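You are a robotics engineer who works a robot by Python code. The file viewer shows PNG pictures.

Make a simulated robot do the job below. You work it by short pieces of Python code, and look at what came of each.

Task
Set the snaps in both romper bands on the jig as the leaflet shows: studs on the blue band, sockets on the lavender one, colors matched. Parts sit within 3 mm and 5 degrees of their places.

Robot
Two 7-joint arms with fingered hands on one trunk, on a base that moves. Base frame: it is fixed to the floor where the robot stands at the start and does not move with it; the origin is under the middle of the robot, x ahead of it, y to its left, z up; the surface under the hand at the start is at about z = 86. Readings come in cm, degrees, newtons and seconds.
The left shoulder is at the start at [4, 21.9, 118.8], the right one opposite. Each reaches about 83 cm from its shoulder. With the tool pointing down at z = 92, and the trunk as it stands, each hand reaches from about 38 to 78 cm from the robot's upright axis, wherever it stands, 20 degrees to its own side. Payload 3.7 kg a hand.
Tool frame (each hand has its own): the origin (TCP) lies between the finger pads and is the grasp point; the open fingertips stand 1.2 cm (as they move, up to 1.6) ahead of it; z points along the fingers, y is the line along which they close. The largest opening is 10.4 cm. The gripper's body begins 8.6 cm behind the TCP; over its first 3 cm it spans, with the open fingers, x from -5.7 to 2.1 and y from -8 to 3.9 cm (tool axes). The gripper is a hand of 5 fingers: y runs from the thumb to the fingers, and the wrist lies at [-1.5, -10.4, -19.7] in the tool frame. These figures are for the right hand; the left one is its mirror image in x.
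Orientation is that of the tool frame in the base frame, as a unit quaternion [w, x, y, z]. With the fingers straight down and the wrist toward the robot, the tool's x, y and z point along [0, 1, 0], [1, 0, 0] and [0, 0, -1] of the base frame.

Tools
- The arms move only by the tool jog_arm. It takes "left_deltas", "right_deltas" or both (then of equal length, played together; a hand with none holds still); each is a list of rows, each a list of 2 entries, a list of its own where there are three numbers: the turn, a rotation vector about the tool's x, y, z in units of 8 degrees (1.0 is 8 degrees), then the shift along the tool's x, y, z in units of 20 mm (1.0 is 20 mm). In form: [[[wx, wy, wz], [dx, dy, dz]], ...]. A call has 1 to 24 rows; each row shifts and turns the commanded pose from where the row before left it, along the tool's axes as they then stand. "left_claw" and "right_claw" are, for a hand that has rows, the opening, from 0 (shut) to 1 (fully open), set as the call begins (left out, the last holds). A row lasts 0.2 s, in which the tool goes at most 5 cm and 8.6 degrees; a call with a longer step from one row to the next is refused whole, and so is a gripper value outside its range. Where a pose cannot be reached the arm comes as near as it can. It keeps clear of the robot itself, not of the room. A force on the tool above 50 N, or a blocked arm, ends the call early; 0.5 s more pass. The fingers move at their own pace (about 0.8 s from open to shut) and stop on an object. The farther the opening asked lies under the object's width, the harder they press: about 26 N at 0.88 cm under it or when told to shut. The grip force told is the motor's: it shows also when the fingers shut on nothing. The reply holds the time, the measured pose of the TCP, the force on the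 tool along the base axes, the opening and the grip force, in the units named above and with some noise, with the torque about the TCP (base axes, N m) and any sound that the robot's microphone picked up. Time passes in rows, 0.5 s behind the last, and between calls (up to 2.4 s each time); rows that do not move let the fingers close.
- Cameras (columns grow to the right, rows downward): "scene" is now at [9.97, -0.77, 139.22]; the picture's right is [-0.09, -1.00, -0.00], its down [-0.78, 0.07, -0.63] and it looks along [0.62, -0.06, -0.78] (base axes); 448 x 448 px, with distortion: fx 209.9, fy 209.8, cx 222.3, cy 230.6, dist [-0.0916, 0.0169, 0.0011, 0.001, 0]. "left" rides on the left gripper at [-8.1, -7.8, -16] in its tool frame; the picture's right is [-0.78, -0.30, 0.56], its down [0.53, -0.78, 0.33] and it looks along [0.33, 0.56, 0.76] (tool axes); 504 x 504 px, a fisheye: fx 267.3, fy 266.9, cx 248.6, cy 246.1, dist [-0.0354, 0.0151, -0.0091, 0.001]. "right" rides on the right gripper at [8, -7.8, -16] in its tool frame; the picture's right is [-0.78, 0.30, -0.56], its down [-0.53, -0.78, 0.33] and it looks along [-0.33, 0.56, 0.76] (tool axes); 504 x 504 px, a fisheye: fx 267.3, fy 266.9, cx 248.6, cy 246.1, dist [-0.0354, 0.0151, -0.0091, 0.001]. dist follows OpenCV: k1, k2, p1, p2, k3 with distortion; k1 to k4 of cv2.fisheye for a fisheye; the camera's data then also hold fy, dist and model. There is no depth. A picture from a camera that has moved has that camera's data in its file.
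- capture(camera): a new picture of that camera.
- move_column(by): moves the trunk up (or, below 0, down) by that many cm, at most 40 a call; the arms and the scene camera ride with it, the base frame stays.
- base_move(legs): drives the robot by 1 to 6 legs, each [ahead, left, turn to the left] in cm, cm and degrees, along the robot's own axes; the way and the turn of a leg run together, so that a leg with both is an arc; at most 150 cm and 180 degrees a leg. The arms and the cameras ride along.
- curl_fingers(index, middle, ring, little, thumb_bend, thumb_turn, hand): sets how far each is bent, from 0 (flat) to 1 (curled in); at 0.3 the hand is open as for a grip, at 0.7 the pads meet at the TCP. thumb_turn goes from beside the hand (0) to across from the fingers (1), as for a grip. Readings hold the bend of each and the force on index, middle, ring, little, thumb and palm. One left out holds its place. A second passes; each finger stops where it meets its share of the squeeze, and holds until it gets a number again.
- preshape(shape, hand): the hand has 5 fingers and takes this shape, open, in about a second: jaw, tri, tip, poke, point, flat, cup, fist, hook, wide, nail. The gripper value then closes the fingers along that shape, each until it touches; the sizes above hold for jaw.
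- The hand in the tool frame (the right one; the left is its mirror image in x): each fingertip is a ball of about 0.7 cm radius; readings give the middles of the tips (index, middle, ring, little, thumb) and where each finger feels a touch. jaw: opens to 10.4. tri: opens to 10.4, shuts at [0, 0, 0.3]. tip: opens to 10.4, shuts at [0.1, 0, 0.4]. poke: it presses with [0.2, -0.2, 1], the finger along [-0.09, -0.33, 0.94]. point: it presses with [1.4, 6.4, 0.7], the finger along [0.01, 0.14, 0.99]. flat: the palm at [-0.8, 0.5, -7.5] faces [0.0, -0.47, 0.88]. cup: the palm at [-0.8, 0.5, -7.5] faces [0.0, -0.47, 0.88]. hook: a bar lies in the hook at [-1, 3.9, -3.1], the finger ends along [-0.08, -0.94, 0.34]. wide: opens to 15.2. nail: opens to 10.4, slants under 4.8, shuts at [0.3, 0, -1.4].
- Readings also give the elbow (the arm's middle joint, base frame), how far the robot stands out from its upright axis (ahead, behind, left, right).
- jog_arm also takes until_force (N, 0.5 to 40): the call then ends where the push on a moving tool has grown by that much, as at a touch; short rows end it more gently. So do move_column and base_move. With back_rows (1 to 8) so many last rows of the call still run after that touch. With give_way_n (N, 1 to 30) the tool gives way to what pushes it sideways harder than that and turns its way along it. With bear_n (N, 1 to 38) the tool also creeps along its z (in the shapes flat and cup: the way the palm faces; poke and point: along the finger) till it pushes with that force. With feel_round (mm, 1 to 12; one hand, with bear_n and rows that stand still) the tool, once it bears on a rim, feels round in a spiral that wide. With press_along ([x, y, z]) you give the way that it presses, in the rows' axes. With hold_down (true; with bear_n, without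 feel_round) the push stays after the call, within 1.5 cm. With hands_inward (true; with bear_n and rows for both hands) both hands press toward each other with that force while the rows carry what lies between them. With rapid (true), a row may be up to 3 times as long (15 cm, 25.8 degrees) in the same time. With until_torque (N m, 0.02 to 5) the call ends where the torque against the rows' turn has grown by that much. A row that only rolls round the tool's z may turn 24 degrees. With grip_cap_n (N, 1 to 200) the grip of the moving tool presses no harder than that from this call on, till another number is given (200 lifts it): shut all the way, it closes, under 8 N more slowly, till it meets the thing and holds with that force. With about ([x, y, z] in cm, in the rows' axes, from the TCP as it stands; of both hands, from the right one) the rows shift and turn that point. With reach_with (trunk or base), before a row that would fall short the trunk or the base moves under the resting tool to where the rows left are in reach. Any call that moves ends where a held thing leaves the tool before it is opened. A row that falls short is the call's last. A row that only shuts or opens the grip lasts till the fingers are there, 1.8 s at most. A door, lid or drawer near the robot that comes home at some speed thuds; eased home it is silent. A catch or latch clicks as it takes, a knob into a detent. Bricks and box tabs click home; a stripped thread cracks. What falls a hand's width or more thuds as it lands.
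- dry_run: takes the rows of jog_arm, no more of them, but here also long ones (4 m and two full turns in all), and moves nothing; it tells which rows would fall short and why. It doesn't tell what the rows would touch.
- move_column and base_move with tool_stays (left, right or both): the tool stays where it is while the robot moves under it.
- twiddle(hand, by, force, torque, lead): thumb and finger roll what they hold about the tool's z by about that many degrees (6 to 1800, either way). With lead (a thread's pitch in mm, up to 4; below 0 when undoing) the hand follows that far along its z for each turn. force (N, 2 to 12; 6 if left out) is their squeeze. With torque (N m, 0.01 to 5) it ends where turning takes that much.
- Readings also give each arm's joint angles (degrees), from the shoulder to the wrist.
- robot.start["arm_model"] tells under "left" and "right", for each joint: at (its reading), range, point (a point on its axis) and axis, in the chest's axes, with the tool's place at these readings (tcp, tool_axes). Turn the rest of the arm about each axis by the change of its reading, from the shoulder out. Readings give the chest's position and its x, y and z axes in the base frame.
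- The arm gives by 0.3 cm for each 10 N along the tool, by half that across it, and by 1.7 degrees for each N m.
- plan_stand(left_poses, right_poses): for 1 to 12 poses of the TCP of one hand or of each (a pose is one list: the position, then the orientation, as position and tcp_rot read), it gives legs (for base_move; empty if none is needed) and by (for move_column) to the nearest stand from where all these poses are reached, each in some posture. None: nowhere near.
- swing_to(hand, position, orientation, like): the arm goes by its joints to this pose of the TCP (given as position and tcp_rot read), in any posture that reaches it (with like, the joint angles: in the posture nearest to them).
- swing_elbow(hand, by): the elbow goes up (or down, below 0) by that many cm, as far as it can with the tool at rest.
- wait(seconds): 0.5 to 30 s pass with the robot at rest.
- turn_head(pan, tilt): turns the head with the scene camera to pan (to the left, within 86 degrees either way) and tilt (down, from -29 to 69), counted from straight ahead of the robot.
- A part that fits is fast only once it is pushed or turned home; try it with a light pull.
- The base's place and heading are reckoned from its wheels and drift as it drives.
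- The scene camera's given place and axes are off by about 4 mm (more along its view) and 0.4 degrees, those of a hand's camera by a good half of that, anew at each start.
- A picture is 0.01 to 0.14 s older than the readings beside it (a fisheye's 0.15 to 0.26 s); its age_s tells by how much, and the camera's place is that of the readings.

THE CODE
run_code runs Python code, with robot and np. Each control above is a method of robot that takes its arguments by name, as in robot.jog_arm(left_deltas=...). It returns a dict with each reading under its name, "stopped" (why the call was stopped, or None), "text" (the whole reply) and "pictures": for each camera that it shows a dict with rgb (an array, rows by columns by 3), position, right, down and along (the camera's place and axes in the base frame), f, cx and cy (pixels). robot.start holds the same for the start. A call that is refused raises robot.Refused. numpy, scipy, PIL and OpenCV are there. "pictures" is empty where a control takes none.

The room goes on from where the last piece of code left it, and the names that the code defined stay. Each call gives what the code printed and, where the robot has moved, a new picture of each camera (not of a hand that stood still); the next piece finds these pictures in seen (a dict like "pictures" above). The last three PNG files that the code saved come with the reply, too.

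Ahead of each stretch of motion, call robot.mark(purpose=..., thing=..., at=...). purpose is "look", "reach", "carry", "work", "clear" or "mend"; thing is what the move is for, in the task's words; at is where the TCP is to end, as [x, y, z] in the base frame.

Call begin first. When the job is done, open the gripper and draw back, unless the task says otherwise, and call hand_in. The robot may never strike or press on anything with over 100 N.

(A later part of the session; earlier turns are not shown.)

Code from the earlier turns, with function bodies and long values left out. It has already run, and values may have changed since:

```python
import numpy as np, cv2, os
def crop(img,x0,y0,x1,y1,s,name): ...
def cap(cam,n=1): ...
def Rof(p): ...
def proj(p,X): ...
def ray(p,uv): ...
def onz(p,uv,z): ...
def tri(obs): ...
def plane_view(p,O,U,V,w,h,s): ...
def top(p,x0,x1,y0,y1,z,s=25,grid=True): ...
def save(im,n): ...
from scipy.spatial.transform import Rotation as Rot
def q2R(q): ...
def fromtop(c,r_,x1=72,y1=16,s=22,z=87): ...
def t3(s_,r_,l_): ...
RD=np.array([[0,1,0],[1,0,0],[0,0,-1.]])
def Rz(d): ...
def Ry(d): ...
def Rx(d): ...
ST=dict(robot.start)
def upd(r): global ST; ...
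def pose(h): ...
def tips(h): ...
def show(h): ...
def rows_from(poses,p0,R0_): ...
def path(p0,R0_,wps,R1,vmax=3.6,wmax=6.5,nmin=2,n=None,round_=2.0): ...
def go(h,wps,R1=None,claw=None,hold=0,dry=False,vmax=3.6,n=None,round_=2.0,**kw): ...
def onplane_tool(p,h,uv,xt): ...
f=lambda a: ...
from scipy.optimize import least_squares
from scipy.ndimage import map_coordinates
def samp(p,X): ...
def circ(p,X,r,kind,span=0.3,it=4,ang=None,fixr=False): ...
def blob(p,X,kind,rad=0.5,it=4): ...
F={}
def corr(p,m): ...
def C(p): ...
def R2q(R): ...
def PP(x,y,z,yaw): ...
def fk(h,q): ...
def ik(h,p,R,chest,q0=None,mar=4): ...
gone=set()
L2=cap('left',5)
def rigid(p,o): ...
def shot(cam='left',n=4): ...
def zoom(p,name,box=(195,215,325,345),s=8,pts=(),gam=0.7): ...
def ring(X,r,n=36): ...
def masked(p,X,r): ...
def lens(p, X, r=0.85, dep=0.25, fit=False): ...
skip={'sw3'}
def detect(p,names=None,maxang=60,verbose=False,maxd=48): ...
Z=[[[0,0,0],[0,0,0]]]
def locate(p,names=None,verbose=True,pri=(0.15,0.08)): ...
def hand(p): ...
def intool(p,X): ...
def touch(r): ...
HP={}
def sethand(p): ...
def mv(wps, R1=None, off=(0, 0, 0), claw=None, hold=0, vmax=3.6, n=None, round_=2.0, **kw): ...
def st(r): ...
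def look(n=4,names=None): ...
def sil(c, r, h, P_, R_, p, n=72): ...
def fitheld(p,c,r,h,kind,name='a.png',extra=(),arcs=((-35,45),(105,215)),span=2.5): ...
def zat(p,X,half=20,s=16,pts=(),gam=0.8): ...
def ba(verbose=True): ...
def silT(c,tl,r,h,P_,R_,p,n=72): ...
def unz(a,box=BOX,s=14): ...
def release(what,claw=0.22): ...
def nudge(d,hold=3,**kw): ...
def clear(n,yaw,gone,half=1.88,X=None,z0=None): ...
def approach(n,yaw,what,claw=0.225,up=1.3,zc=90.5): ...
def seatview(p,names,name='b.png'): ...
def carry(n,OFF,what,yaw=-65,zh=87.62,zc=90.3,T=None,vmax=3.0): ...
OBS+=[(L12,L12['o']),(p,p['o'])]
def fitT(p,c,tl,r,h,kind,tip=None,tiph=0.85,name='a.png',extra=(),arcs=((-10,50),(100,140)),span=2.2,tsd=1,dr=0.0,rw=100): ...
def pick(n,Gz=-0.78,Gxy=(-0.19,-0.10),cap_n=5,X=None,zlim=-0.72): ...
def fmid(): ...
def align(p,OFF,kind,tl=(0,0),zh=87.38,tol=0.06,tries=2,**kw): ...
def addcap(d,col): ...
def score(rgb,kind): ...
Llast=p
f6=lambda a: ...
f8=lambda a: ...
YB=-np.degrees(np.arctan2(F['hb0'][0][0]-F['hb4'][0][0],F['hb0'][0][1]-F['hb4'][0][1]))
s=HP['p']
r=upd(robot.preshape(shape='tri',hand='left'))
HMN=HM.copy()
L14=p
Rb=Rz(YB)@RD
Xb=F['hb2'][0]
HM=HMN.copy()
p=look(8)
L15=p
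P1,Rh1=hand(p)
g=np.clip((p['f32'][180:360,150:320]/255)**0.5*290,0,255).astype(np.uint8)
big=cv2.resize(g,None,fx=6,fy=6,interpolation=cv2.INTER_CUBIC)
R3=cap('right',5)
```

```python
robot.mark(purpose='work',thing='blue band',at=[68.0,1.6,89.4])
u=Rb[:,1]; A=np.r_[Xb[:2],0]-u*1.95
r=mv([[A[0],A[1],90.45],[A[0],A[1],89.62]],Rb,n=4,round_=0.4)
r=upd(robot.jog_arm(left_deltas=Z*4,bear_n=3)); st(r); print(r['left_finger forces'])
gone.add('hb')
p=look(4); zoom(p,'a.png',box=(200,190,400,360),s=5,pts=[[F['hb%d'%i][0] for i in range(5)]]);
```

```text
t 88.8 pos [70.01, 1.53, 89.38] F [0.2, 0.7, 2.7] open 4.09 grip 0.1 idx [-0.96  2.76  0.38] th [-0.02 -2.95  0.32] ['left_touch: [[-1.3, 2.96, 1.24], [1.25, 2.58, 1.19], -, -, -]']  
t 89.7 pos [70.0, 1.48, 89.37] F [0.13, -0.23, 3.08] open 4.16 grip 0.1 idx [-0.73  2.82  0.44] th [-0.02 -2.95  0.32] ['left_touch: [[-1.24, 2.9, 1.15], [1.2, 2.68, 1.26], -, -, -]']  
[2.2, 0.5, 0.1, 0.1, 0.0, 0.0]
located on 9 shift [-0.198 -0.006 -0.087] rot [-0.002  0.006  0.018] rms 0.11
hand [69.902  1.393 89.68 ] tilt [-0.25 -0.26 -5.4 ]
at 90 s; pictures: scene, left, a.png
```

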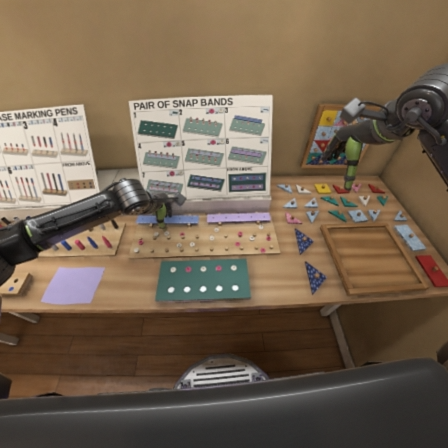

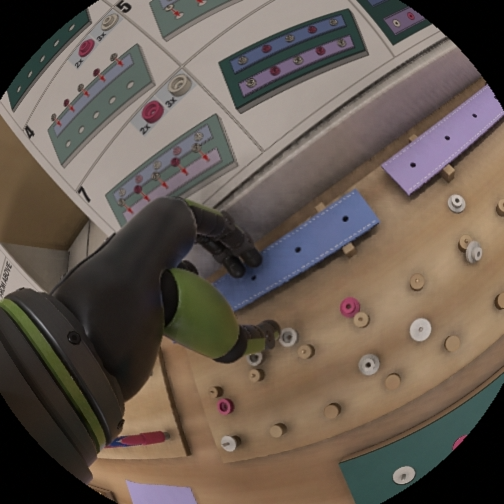

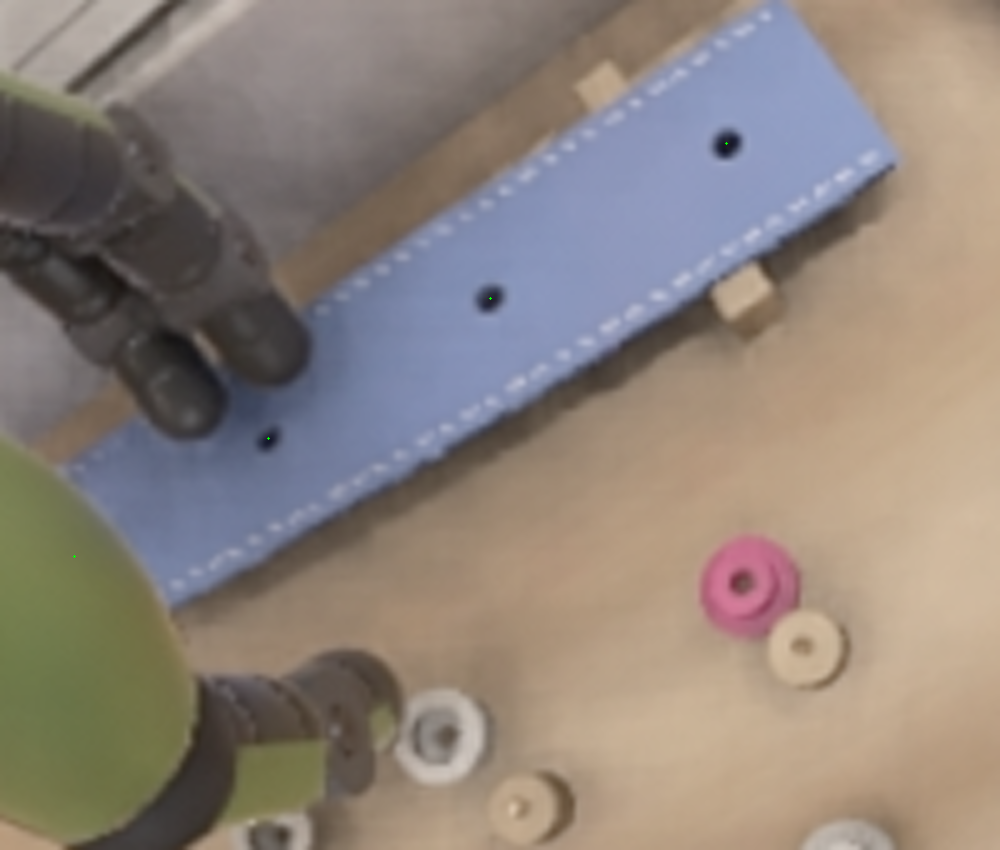

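```python
r=upd(robot.jog_arm(left_deltas=[[[0,0,0],[0,-d/2,0]] for d in (0.2,0.35,0.4,0.4,0.35,0.2)]+Z*2,bear_n=3)); st(r); print(r['left_finger forces'])
p=look(6)
def holes(p,guess,rad=0.75):
    out=[]
    for X in guess:
        Y,c=blob(C(p),X,'hole',rad); Y,c=blob(C(p),Y,'hole',0.45); out.append(Y)
    return np.array(out)
H0=np.array([F['hb%d'%i][0] for i in (2,3,4)])
H=holes(p,H0-u*1.7); print(H,H-H0)
zoom(p,'a.png',box=(200,190,400,360),s=5,pts=[H]);
```

```text
t 91.6 pos [68.14, 1.69, 89.4] F [0.72, -0.25, 2.86] open 4.18 grip 0.0 idx [-0.96  2.91  0.48] th [-0.05 -2.73  0.32] ['left_touch: [[-1.22, 3.04, 1.26], -, -, -, -]']  
[3.0, 0.0, 0.0, 0.0, 0.0, 0.0]
located on 9 shift [-0.259  0.089  0.084] rot [ 0.017 -0.003  0.061] rms 0.07
hand [68.025  1.591 89.637] tilt [-0.36 -0.26 -5.46]
[[71.892  1.355 88.324]
 [69.405 -2.375 88.333]
 [69.001 -6.922 88.313]] [[ 0.052 -0.01   0.   ]
 [-2.036  0.412  0.   ]
 [-2.05   0.022  0.   ]]
at 92 s; pictures: scene, left, a.png
```

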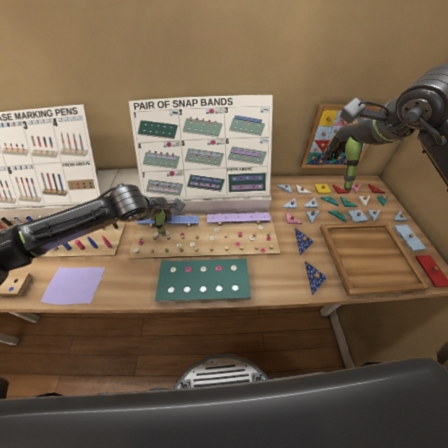

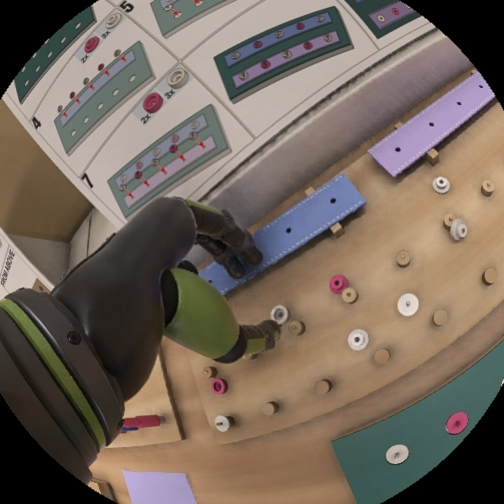

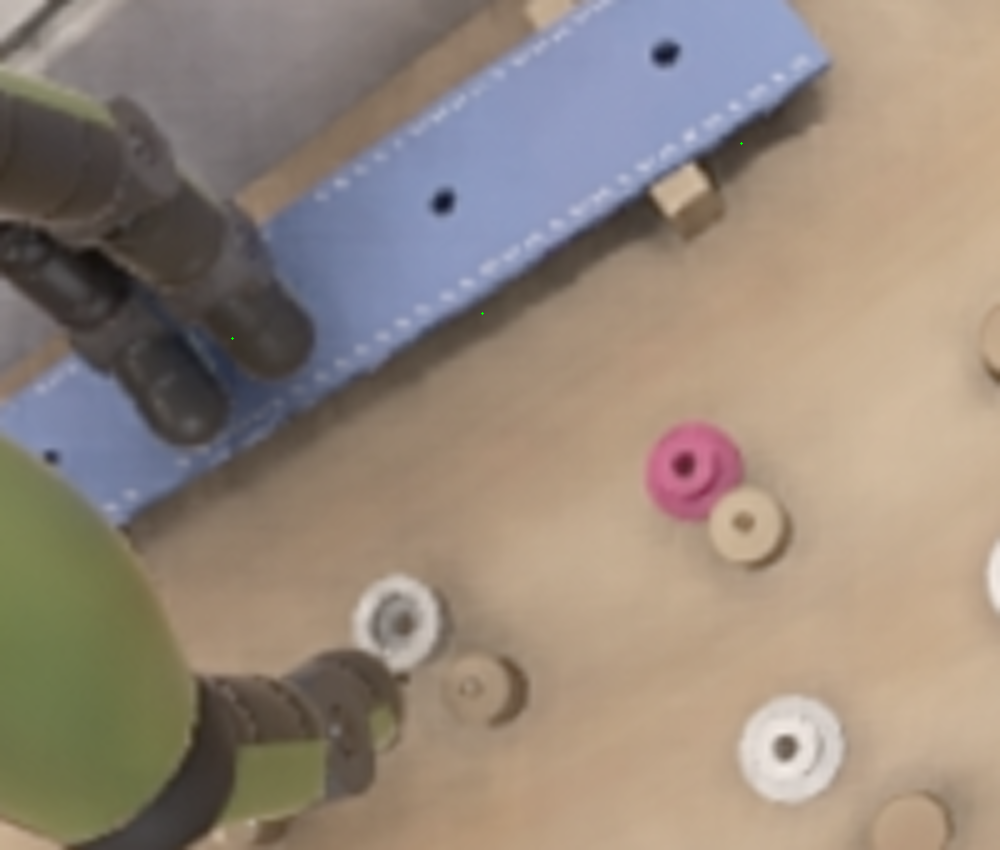

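```python
Xb=np.array([71.84,1.365,88.33])
robot.mark(purpose='reach',thing='blue band',at=[68.4,1.7,89.1])
A=Xb-u*3.5
r=mv([[HP['p'][0],HP['p'][1],90.15],[A[0],A[1],90.1]],Rb,n=3,round_=0.3,claw=1.0,hold=1)
print(r['left_fingertips'])
HM=HMN.copy(); cv2.fillPoly(HM,[np.array([(160,270),(240,300),(285,310),(302,360),(298,388),(250,372),(180,345)])],1); cv2.fillPoly(HM,[np.array([(150,195),(215,195),(262,215),(268,280),(215,280),(170,262)])],1)
p=look(4); print('far edge in tool',intool(p,Xb+u*1.675),'ledge',intool(p,[75.8,1.0,92.1]))
P1,Rh1=hand(p)
g=np.clip((p['f32'][170:300,170:300]/255)**0.5*290,0,255).astype(np.uint8); big=cv2.resize(g,None,fx=7,fy=7,interpolation=cv2.INTER_CUBIC)
save(big,'a.png')
```

```text
t 92.5 pos [68.29, 1.79, 89.67] F [-0.6, -0.2, 0.5] open 10.15 grip 0.0 idx [-0.91  5.79  0.35] th [-0.01 -6.    0.15] []  
[[-0.91, 5.79, 0.35], [0.9, 5.98, 0.39], [2.48, -0.78, -5.49], [3.63, -0.79, -6.19], [-0.01, -6.0, 0.15]]
located on 9 shift [-0.215  0.078  0.064] rot [ 0.045  0.013 -0.102] rms 0.08
hand [68.202  1.731 89.928] tilt [ 0.09  0.08 -5.7 ]
far edge in tool [-0.     5.334  1.59 ] ledge [ 0.03   7.63  -2.183]
at 93 s; pictures: scene, left, a.png
```

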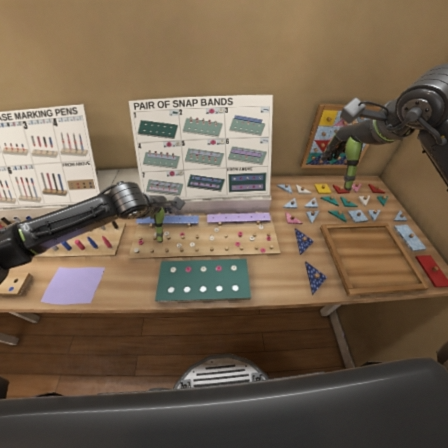

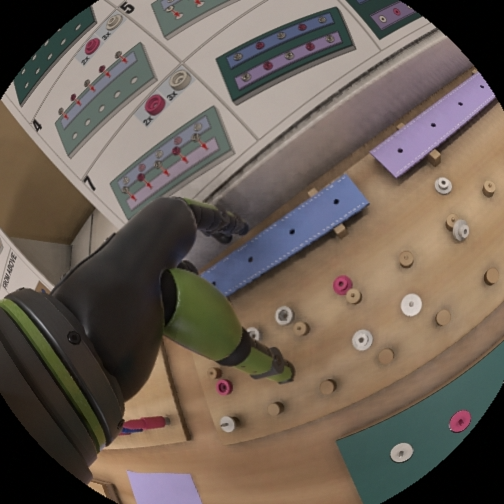

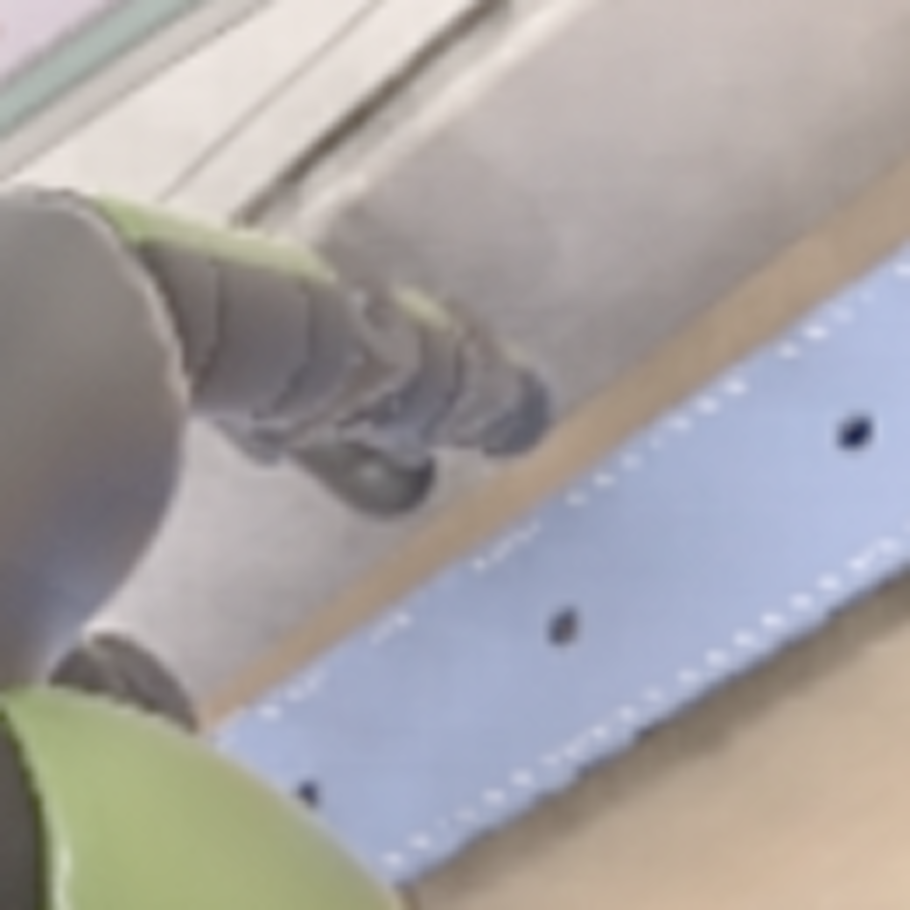

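```python
A=Xb-u*3.38
r=mv([[A[0],A[1],89.75],[A[0],A[1],89.05]],Rb,n=4,round_=0.2,until_force=2,hold=2); print(r['left_finger forces'])
p=look(4); print('far edge in tool',intool(p,Xb+u*1.675))
H0=np.array([F['hb%d'%i][0] for i in (2,3,4)]); H=holes(p,H0); print(H-H0)
zoom(p,'a.png',box=(180,170,380,400),s=4,pts=[H]);
```

```text
t 94.1 pos [68.83, 1.69, 88.78] F [-0.75, 0.45, -0.03] open 10.14 grip 0.0 idx [-0.96  5.87  0.24] th [-0.01 -6.    0.15] ['left_touch: [-, [0.93, 7.36, -1.26], -, -, -]']  
[0.1, 0.6, 0.0, 0.0, 0.0, 0.0]
located on 10 shift [-0.102 -0.049 -0.042] rot [ 0.05  -0.005  0.092] rms 0.1
hand [68.601  1.725 89.119] tilt [ 0.09  0.02 -5.7 ]
far edge in tool [-0.033  4.934  0.787]
[[-0.014 -0.02   0.   ]
 [-0.022 -0.001  0.   ]
 [-0.026  0.015  0.   ]]
at 94 s; pictures: scene, left, a.png
```

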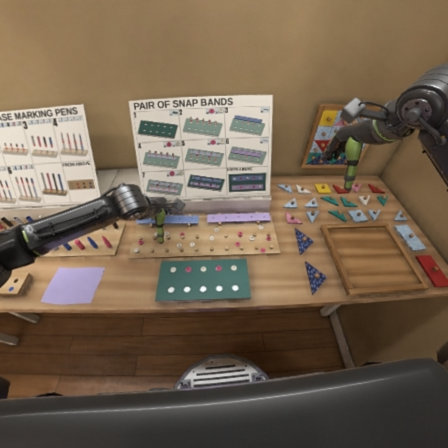

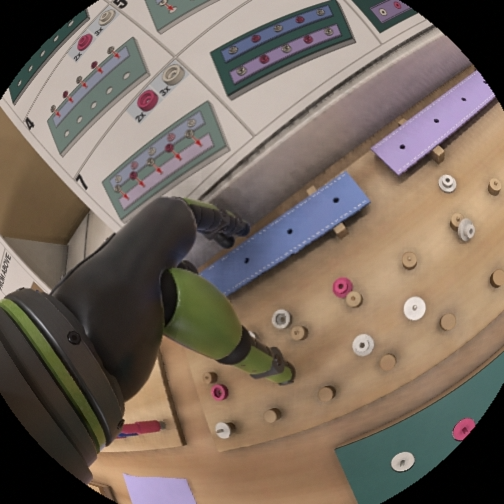

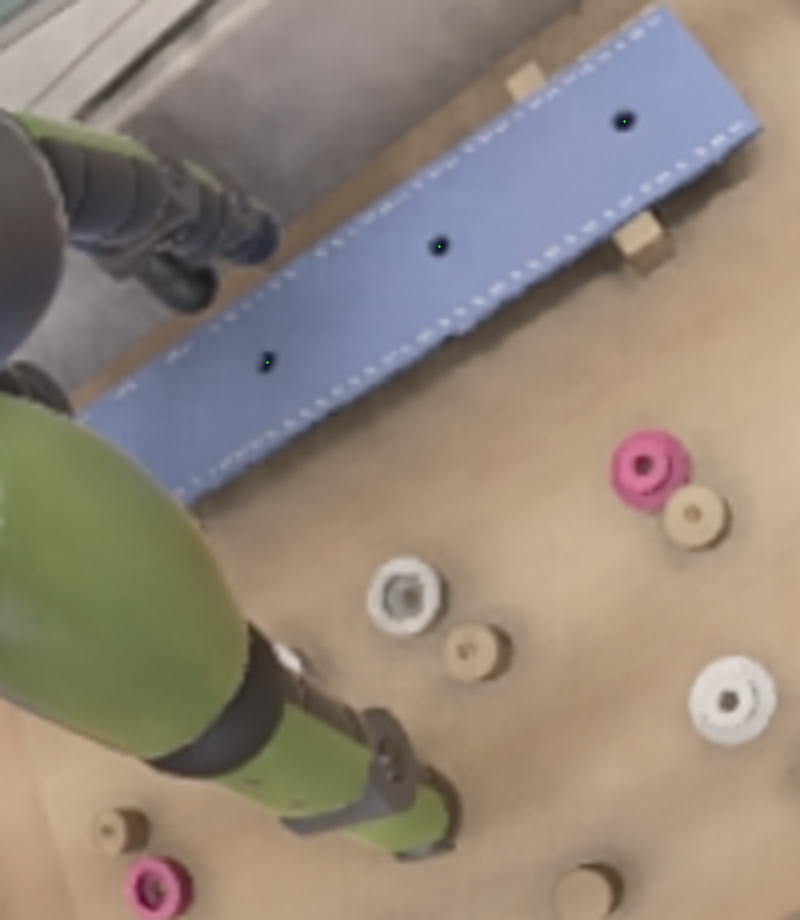

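```python
robot.mark(purpose='work',thing='blue band',at=[68.7,1.7,89.1])
r=upd(robot.jog_arm(left_deltas=Z*3,left_claw=0.56)); st(r); print(r['left_fingertips'],r['left_finger forces'])
p=look(4)
save(top(C(p),65,76,-11,13,88.33,45),'a.png')
zoom(p,'b.png',box=(180,170,380,400),s=4);
```

```text
t 96.1 pos [68.84, 1.69, 88.78] F [-0.05, 0.01, 0.0] open 5.83 grip 0.1 idx [-0.87  3.67  0.3 ] th [ 0.01 -3.67  0.34] []  
[[-0.87, 3.67, 0.3], [0.87, 3.53, 0.44], [2.48, -0.78, -5.49], [3.58, -0.8, -6.05], [0.01, -3.67, 0.34]] [0.1, 0.1, 0.0, 0.0, 0.1, 0.1]
located on 10 shift [-0.091 -0.057 -0.046] rot [ 0.031 -0.01   0.098] rms 0.1
hand [68.611  1.733 89.121] tilt [ 0.1   0.06 -5.69]
at 96 s; pictures: scene, left, a.png, b.png
```

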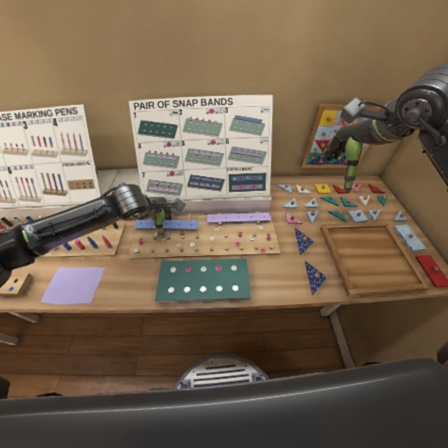

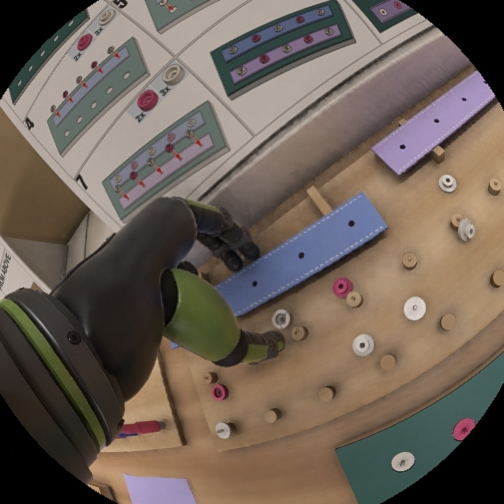

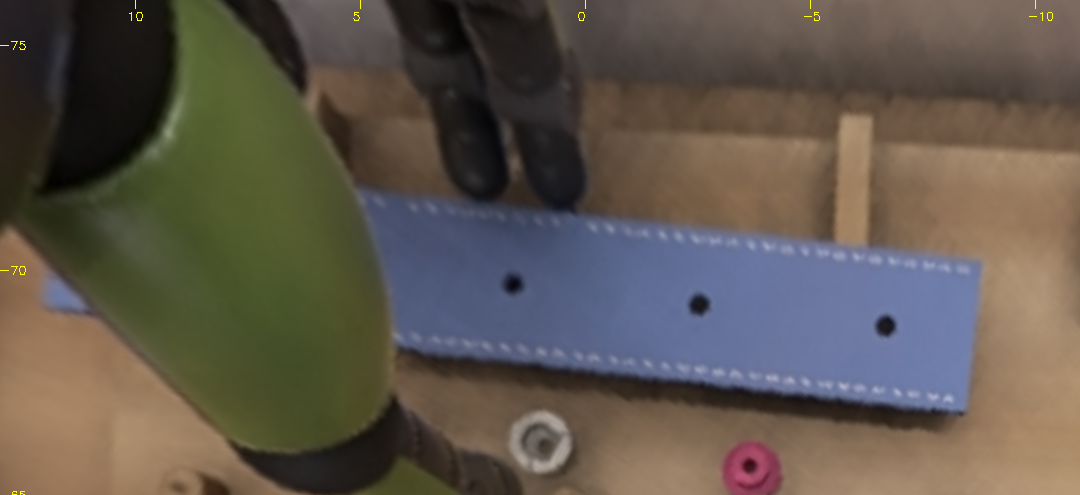

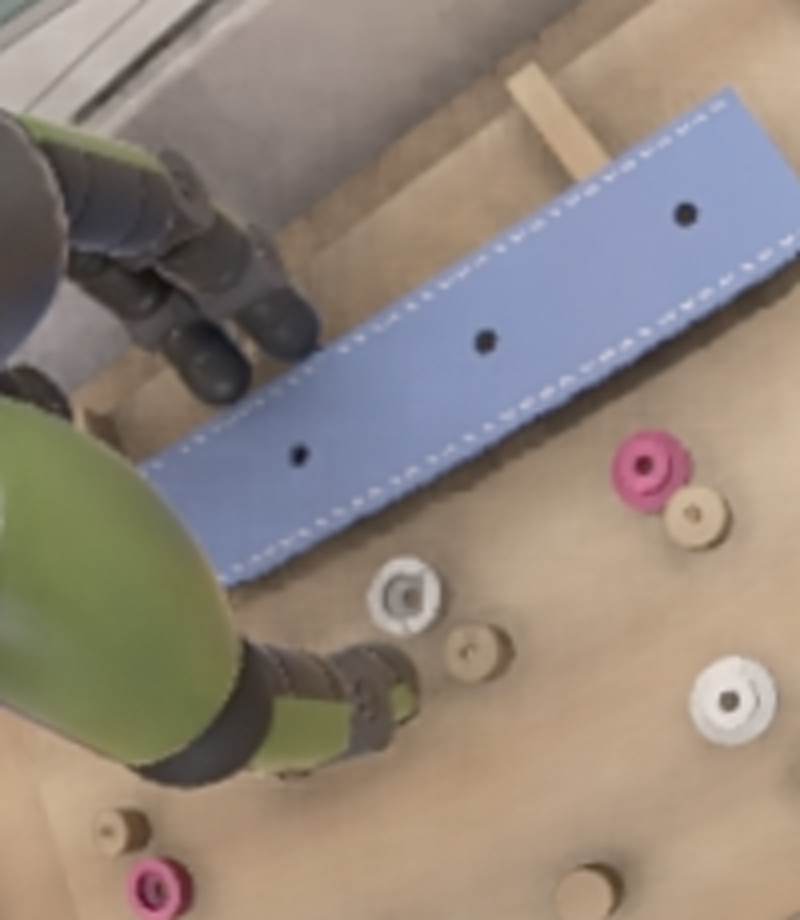

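```python
H=holes(p,[[69.68,1.6,88.33],[69.22,-2.55,88.33],[68.75,-6.68,88.33]]); print(H)
YB=-np.degrees(np.arctan2(H[0,0]-H[2,0],H[0,1]-H[2,1])); Rb=Rz(YB)@RD; u=Rb[:,1]; print(YB)
robot.mark(purpose='reach',thing='blue band',at=[float(H[0,0]),float(H[0,1]),89.0])
r=mv([[H[0,0]-0.05,H[0,1],89.0]],Rb,n=3,hold=2,until_force=2.5); print(r['left_finger forces'])
p=look(4); e=intool(p,H[0]); print(e)
if abs(e[1])<0.2 and 0.55<e[2]<0.8:
    r=upd(robot.jog_arm(left_deltas=Z*5,left_claw=0.0,grip_cap_n=10)); st(r); print(r['left_fingertips'],r['left_finger forces'])
    p=look(6); H1=holes(p,H); print(H1-H, intool(p,H1)); L16=p
zoom(p,'b.png',box=(180,170,420,380),s=4,pts=[H]);
```

```text
[[69.697  1.605 88.33 ]
 [69.235 -2.529 88.33 ]
 [68.765 -6.675 88.33 ]]
-6.4206123794701115
t 97.5 pos [69.65, 1.68, 88.85] F [-2.99, 0.53, 0.51] open 5.87 grip 0.0 idx [-0.87  3.67  0.3 ] th [ 0.01 -3.67  0.34] ['left_touch: [-, [0.91, 6.42, -3.35], -, -, -]'] STOP stopped in row 5 (left hand): the force on the tool changed by as much as was asked; the commanded pose now lies on the row's line, as far along as the tool got
[0.1, 1.2, 0.0, 0.0, 0.1, 0.1]
located on 9 shift [-0.08  -0.036  0.038] rot [-0.027 -0.035  0.022] rms 0.14
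hand [69.541  1.621 89.034] tilt [ 0.2   0.1  -6.15]
[-0.001  0.158  0.704]
t 99.7 pos [69.69, 1.67, 88.88] F [-0.06, 0.12, 0.66] open 2.24 grip 10.7 idx [-0.85  1.55  0.31] th [-0.04 -2.01  0.33] ['left_touch: [[-0.85, 1.13, 0.43], [0.85, 1.24, 0.43], -, -, [0.5, -2.14, 1.11]]']  
[[-0.85, 1.55, 0.31], [0.9, 1.66, 0.27], [2.55, -0.77, -6.33], [3.57, -0.69, -6.85], [-0.04, -2.01, 0.33]] [4.2, 3.3, 0.0, 0.0, 7.7, 0.1]
located on 9 shift [-0.118  0.038 -0.117] rot [-0.007  0.019 -0.069] rms 0.14
hand [69.559  1.612 89.053] tilt [ 0.2   0.2  -6.11]
[[-1.734 -0.053  0.   ]
 [ 1.937  2.1    0.   ]
 [ 0.775  0.208  0.   ]] [[-0.232 -1.578  0.728]
 [-1.86   1.823  0.711]
 [-8.037  0.843  0.694]]
at 100 s; pictures: scene, left, b.png
```

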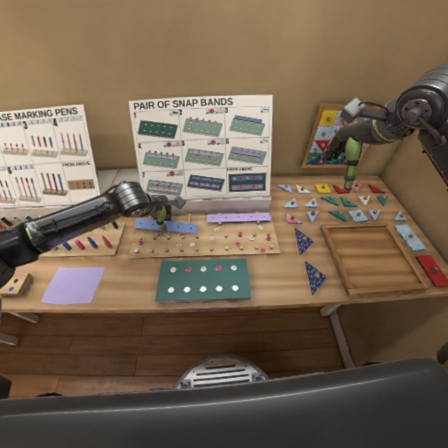

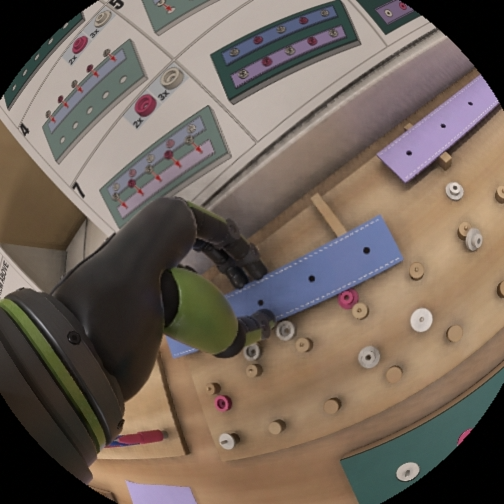

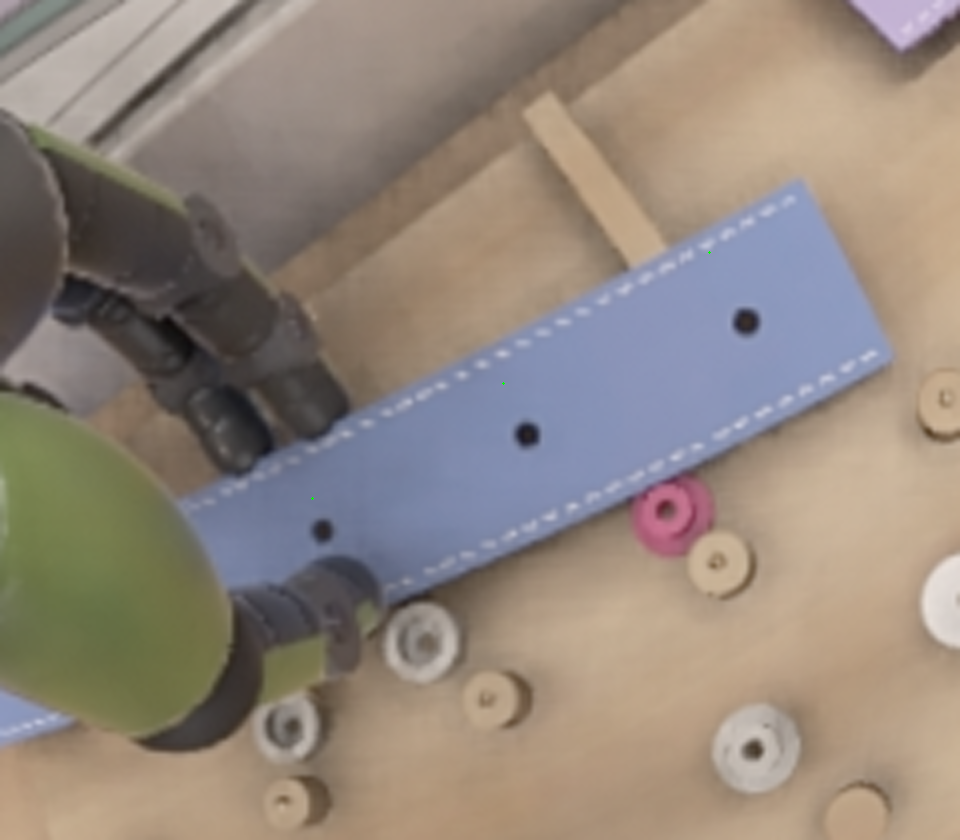

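```python
BW,BLn,BT,PIT=3.35,20.85,0.2,4.172
def bandpts(x):
    # x: centre of the top face (map), rotvec deg relative to axes (e1 across=+x, e2 along=+y)
    return np.array(x[:3]),Rot.from_rotvec(x[3:6],degrees=True).as_matrix()
def bscore(im,kind):
    return (im[...,2]-im[...,0]) if kind=='blue' else (im[...,2]-im[...,1])
def fitband(p,x0,kind='blue',hs=(0,-1,-2),segs=None,free_dims=False,name='a.png',box=(160,170,440,380),span=4,pri=None,s=4):
    q=C(p); x=np.array(x0,float); im=p['f32']; S=bscore(im,kind); Lm=im.mean(2); dims=np.array([BW,BLn])
    segs=segs or dict(far=(-10.0,-2.3),near=(-10.0,-2.0),end=(-1.3,1.3))
    def model(x,dims):
        c,A=bandpts(x); w,l=dims/2; P=[];N=[]
        for k,(a,b) in segs.items():
            t=np.linspace(a,b,max(6,int((b-a)*4)))
            if k.startswith('far'): P+=[[w,y,0] for y in t]; N+=[[1,0,0]]*len(t)
            if k.startswith('near'): P+=[[-w,y,0] for y in t]; N+=[[-1,0,0]]*len(t)
            if k=='end': P+=[[y,-l,0] for y in t]; N+=[[0,-1,0]]*len(t)
            if k=='end2': P+=[[y,l,0] for y in t]; N+=[[0,1,0]]*len(t)
        P=np.array(P);N=np.array(N,float); cam=(q['position']-c)@A
        P[:,2]-=BT*(((cam-P)*N).sum(1)>0)      # a side that faces the camera shows its lower edge
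        X=c+P@A.T; uv=proj(q,X); t=proj(q,X+0.02*np.cross(N,[0,0,1])@A.T)-uv; t/=np.linalg.norm(t,axis=1,keepdims=True)
        nn=np.stack([t[:,1],-t[:,0]],1); nn*=np.sign(((proj(q,X+0.02*N@A.T)-uv)*nn).sum(1))[:,None]
        return uv,nn,proj(q,c+np.array([[0,h*PIT,-BT/2] for h in hs])@A.T)
    for it in range(5):
        uv,nn,hu=model(x,dims); sp=span if it<2 else 2.0
        tt=np.linspace(-sp,sp,41); pts=uv[:,None,:]+nn[:,None,:]*tt[None,:,None]
        g=-np.gradient(map_coordinates(S,[pts[...,1],pts[...,0]],order=3),axis=1); gm=g.max(1,keepdims=True); w=np.clip(g-0.5*gm,0,None)
        E=uv+nn*((w*tt).sum(1)/np.maximum(w.sum(1),1e-9))[:,None]
        HU=[]
        for h in hu:
            for rad in ((7,4.5) if it<2 else (4.5,)):
                gg=np.linspace(-rad,rad,25); gx,gy=np.meshgrid(gg,gg); m=np.hypot(gx,gy)<=rad
                v=-map_coordinates(Lm,[h[1]+gy,h[0]+gx],order=1); lo=np.median(v[m&(np.hypot(gx,gy)>0.8*rad)]); w=np.clip(v-lo-0.3*(v[m].max()-lo),0,None)*m
                h=h+[(w*gx).sum()/w.sum(),(w*gy).sum()/w.sum()]
            HU.append(h)
        HU=np.array(HU)
        def rs(z):
            u2,n2,h2=model(z[:6],z[6:] if free_dims else dims); o=[((E-u2)*n2).sum(1)*0.5,(h2-HU).ravel()*2]
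            if pri is not None: o.append(pri(z[:6]))
            if not free_dims: o.append(z[6:]-dims)
            return np.concatenate(o)
        f=least_squares(rs,np.r_[x,dims],loss='soft_l1',f_scale=0.2); x=f.x[:6]
        if free_dims: dims=f.x[6:]
    sd=np.sqrt(np.diag(np.linalg.pinv(f.jac.T@f.jac)))*0.15
    print('band',x,'sd',sd[:6],'dims',dims,'edge res',round(float(np.median(np.abs(f.fun[:len(E)]))*2),2),'hole res',np.round((model(x,dims)[2]-HU).ravel(),2))
    if name:
        big=zoom(p,None,box=box,s=s); uv,nn,hu=model(x,dims)
        for U_,col in((np.r_[uv,hu],(255,255,0)),(np.r_[E,HU],(255,0,0))):
            for a in U_: cv2.circle(big,tuple(int(round(k)) for k in (a-box[:2]+0.5)*s-0.5),1,col,-1)
        save(big,name)
    return x,dims
flat=lambda z0:(lambda x:np.r_[(x[2]-z0)*100,x[3]*5,x[4]*5])
x,d=fitband(L15,[71.84,1.365,88.43,0,0,-5.5],free_dims=True,pri=flat(88.43),name=None)
BW,BLn=d
x,d=fitband(L15,x,name=None)
for yw,tl_ in((-13,-12),):
    x,d=fitband(L16,[69.1,1.6,88.25,0,tl_,yw],span=7)
c,A=bandpts(x); print('in tool: centre',intool(L16,c),'far',intool(L16,c+A@[BW/2,0,0]),'near',intool(L16,c-A@[BW/2,0,0]))
print('corners',[c+A@[a*BW/2,b*BLn/2,-BT] for a in(1,-1) for b in(1,-1)])
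```

```text
band [71.818  1.364 88.43   0.002  0.002 -5.607] sd [0.008 0.006 0.002 0.03  0.03  0.07 ] dims [ 3.365 20.645] edge res 0.09 hole res [0.02 0.14 0.05 0.35 0.29 0.12]
band [71.823  1.366 88.421 -0.069  0.136 -5.646] sd [0.014 0.006 0.023 0.326 0.353 0.171] dims [ 3.365 20.645] edge res 0.09 hole res [0.04 0.12 0.04 0.35 0.27 0.13]
band [ 69.04    1.737  88.338  -0.26  -14.328 -11.104] sd [0.012 0.006 0.018 0.259 1.623 0.087] dims [ 3.365 20.645] edge res 0.11 hole res [ 0.01  0.1  -0.09  0.2   0.16  0.26]
in tool: centre [ 0.066 -0.527  0.717] far [-0.08   1.096  0.296] near [ 0.213 -2.149  1.138]
corners [array([72.662, 11.541, 88.761]), array([68.715, -8.719, 88.357]), array([69.463, 12.181, 87.932]), array([65.517, -8.08 , 87.528])]
at 100 s; pictures: a.png
```

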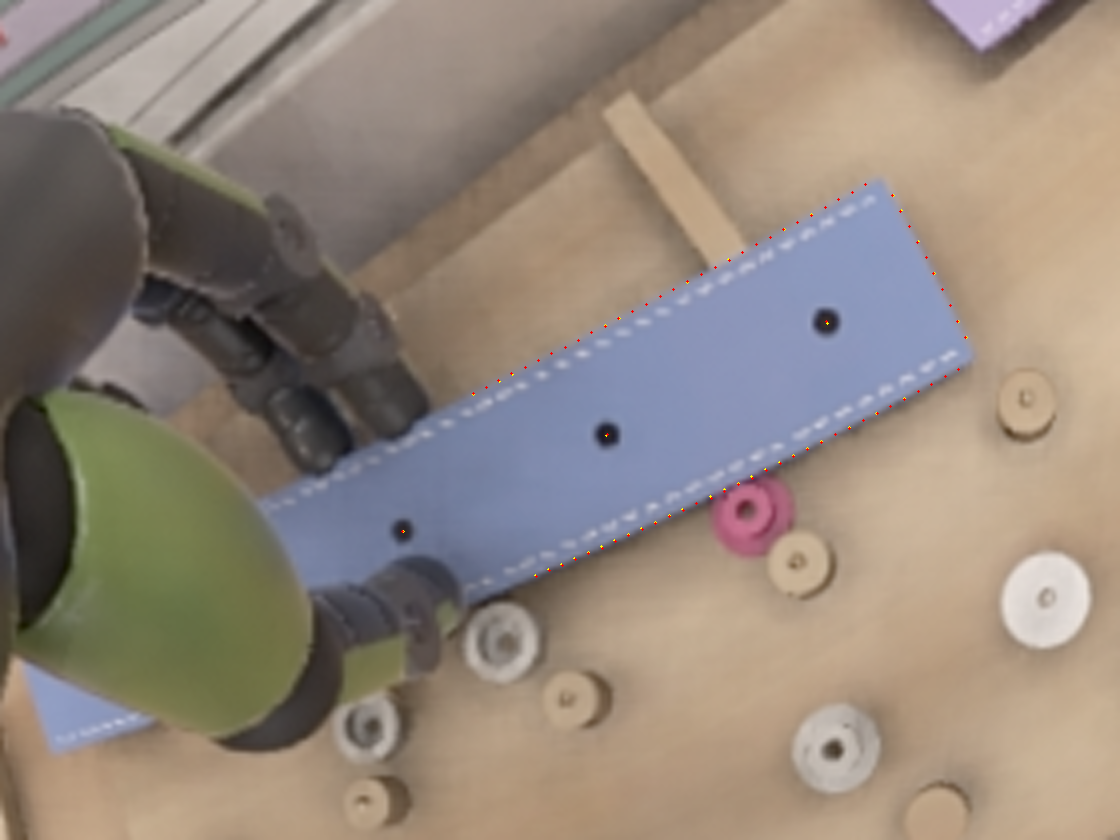

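```python
sethand(L16); xb=x.copy()
def band_in_tool(p,x):
    c,A=bandpts(x); P_,R_=hand(p); return (c-P_)@R_,R_.T@A
def band_guess(p,bt):
    P_,R_=hand(p); return np.r_[P_+R_@bt[0],Rot.from_matrix(R_@bt[1]).as_rotvec(degrees=True)]
bt0=band_in_tool(L16,xb)
robot.mark(purpose='carry',thing='blue band',at=[53.2,-10,89.2])
r=mv([HP['p']+[0.35,0,0.7]],None,n=4,hold=4); print(r['left_fingertips'],r['left_finger forces'])
p=look(6); x,d=fitband(p,band_guess(p,bt0),span=5); bt=band_in_tool(p,x)
print(bt0[0],bt[0],Rot.from_matrix(bt0[1].T@bt[1]).as_rotvec(degrees=True))
```

```text
t 101.4 pos [69.97, 1.7, 89.45] F [0.06, -0.03, -0.45] open 2.13 grip 9.9 idx [-0.77  1.58  0.39] th [-0.04 -2.01  0.33] ['left_touch: [[-0.83, 1.18, 0.56], [0.98, 1.27, 0.34], -, -, [0.49, -2.05, 1.13]]']  
[[-0.77, 1.58, 0.39], [0.83, 1.8, 0.36], [2.56, -0.51, -6.54], [3.66, -0.49, -7.0], [-0.04, -2.01, 0.33]] [4.1, 3.2, 0.1, 0.0, 7.4, 0.1]
located on 9 shift [-0.269  0.03  -0.012] rot [0.018 0.055 0.006] rms 0.12
hand [69.902  1.579 89.698] tilt [ 0.17  0.13 -6.15]
band [ 69.404   1.689  88.898   1.261 -13.914 -11.402] sd [0.012 0.005 0.019 0.26  1.451 0.09 ] dims [ 3.365 20.645] edge res 0.12 hole res [ 0.01  0.12 -0.06  0.2   0.1   0.33]
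[ 0.066 -0.527  0.717] [ 0.054 -0.505  0.801] [ 1.441  0.633 -0.438]
at 101 s; pictures: scene, left, a.png
```

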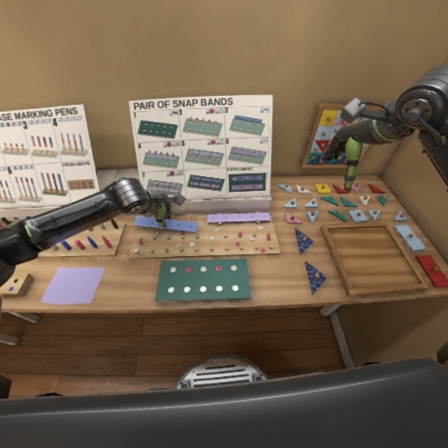

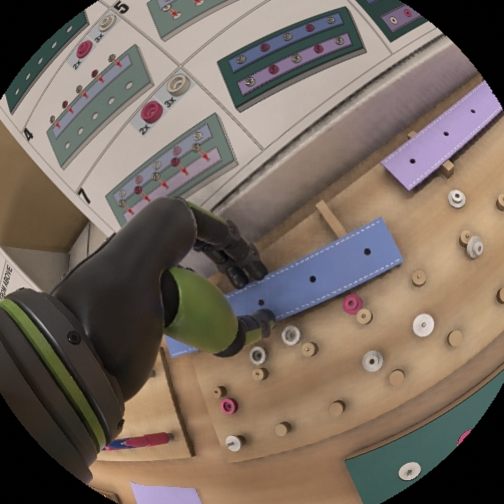

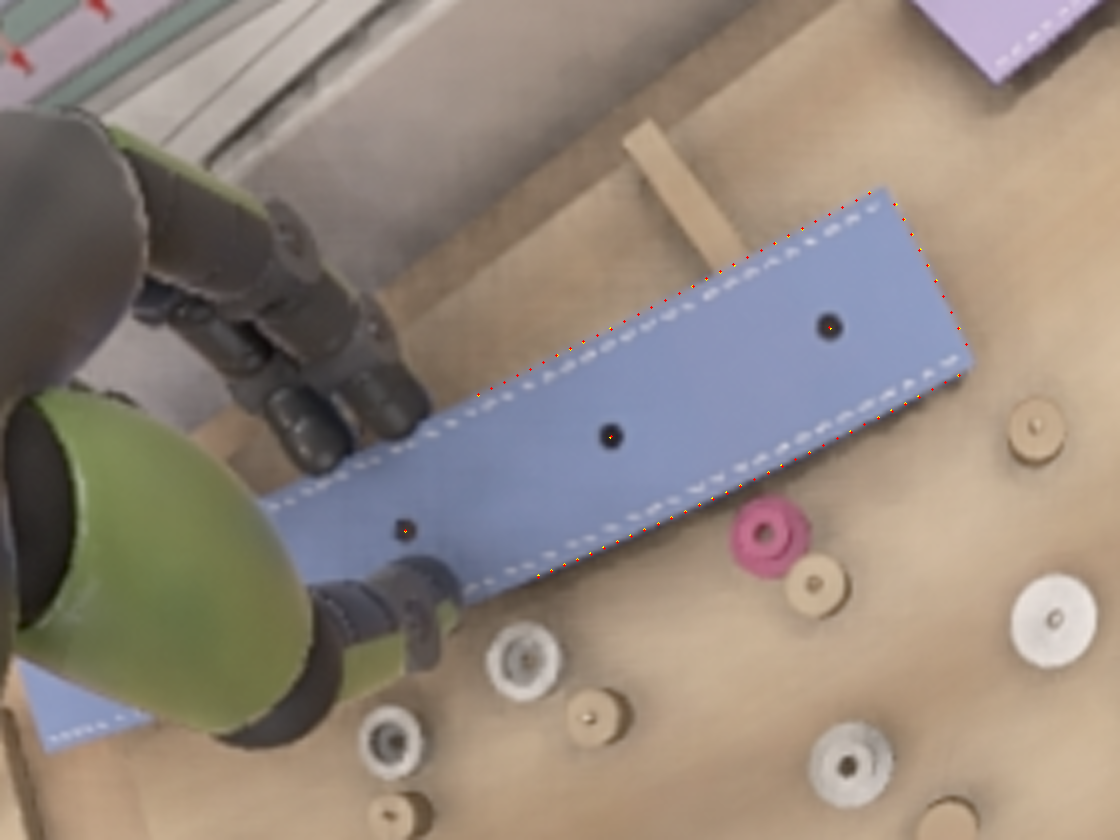

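```python
SEG=dict(far=(-10.0,-2.3),near=(-10.0,-2.0),end=(-1.3,1.3),near2=(8.0,10.0),end2=(-1.4,0.3))
x,d=fitband(p,x,segs=SEG,box=(140,170,440,380),name='b.png'); bt=band_in_tool(p,x); sethand(p)
def rowfit(names):
    Q=np.array([F[n][0] for n in names]); c=Q.mean(0); k=np.polyfit(Q[:,1],Q[:,0],1)[0]
    return c,-np.degrees(np.arctan(k))
Qc,Qy=rowfit(['qB%d'%i for i in range(5)]); print(Qc,Qy)
def band_hand(bt,yaw): return Rz(yaw)@bt[1].T
Rt=band_hand(bt,Qy); print(Rot.from_matrix(Rt@RD.T).as_rotvec(degrees=True))
wps=[[68.6,1.2,90.7],[54.0,-9.2,90.9],[Qc[0],Qc[1],89.4]]
print(robot.dry_run(left_deltas=rows_from([(a-A@bt[0],A) for a,A in path(HP['p']+HP['R']@bt[0],HP['R'],wps,Rt,vmax=2.2,round_=1.3)],HP['p'],HP['R']))['text'])
r=mv(wps,Rt,bt[0],vmax=2.2,round_=1.3,hold=3); print(r['left_fingertips'],r['left_finger forces'])
skip|={'qB%d'%i for i in range(5)}
HM=HMN.copy(); cv2.fillPoly(HM,[np.array([(140,330),(225,285),(385,205),(415,265),(280,340),(170,370)])],1)
p=look(8); print(list(p['o']))
x,d=fitband(p,band_guess(p,bt),segs=SEG,span=5,box=(140,170,440,380)); bt1=band_in_tool(p,x)
print(bt[0],bt1[0],Rot.from_matrix(bt[1].T@bt1[1]).as_rotvec(degrees=True))
```

```text
band [ 69.382   1.688  88.922   1.595 -13.741 -11.211] sd [0.007 0.004 0.012 0.101 1.088 0.041] dims [ 3.365 20.645] edge res 0.13 hole res [-0.04  0.31 -0.01  0.23  0.11  0.26]
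[52.713 -9.968 87.818] -2.974855795014903
[-1.808 13.81   2.105]
every row is in reach
left fingertips at the last pose, as now bent (base frame): [[55.1, -10.7, 89.1], [55.2, -9.0, 89.1], [54.5, -7.3, 96.2], [54.6, -6.0, 96.6], [51.5, -10.1, 90.0]]
t 104.9 pos [53.59, -10.04, 89.82] F [-0.16, 0.05, -0.02] open 2.17 grip 9.2 idx [-0.87  1.62  0.43] th [-0.04 -2.01  0.33] ['left_touch: [[-0.69, 1.09, 0.53], [0.89, 1.2, 0.38], -, -, [0.54, -2.09, 1.15]]']  
[[-0.87, 1.62, 0.43], [0.91, 1.66, 0.31], [2.53, -0.39, -6.49], [3.66, -0.49, -7.0], [-0.04, -2.01, 0.33]] [4.5, 3.1, 0.1, 0.0, 7.7, 0.0]
located on 17 shift [-0.074  0.105 -0.097] rot [ 0.043 -0.019  0.004] rms 0.11
hand [ 53.633 -10.027  90.07 ] tilt [-1.64 13.88  2.19]
['F0', 'hl0', 'F1', 'hl1', 'F2', 'hl2', 'F3', 'hl3', 'F4', 'hl4', 'cp3', 'cw6', 'cp4', 'kw3', 'kp2', 'sw2', 'sp2']
band [ 52.945 -10.065  89.505   0.781  -0.12   -1.94 ] sd [0.006 0.007 0.014 0.134 1.176 0.039] dims [ 3.365 20.645] edge res 0.13 hole res [ 0.11  0.58 -0.23  0.26  0.31  1.38]
[ 0.05  -0.526  0.777] [ 0.003 -0.532  0.714] [ 0.611 -0.185  0.971]
at 105 s; pictures: scene, left, b.png, a.png
```

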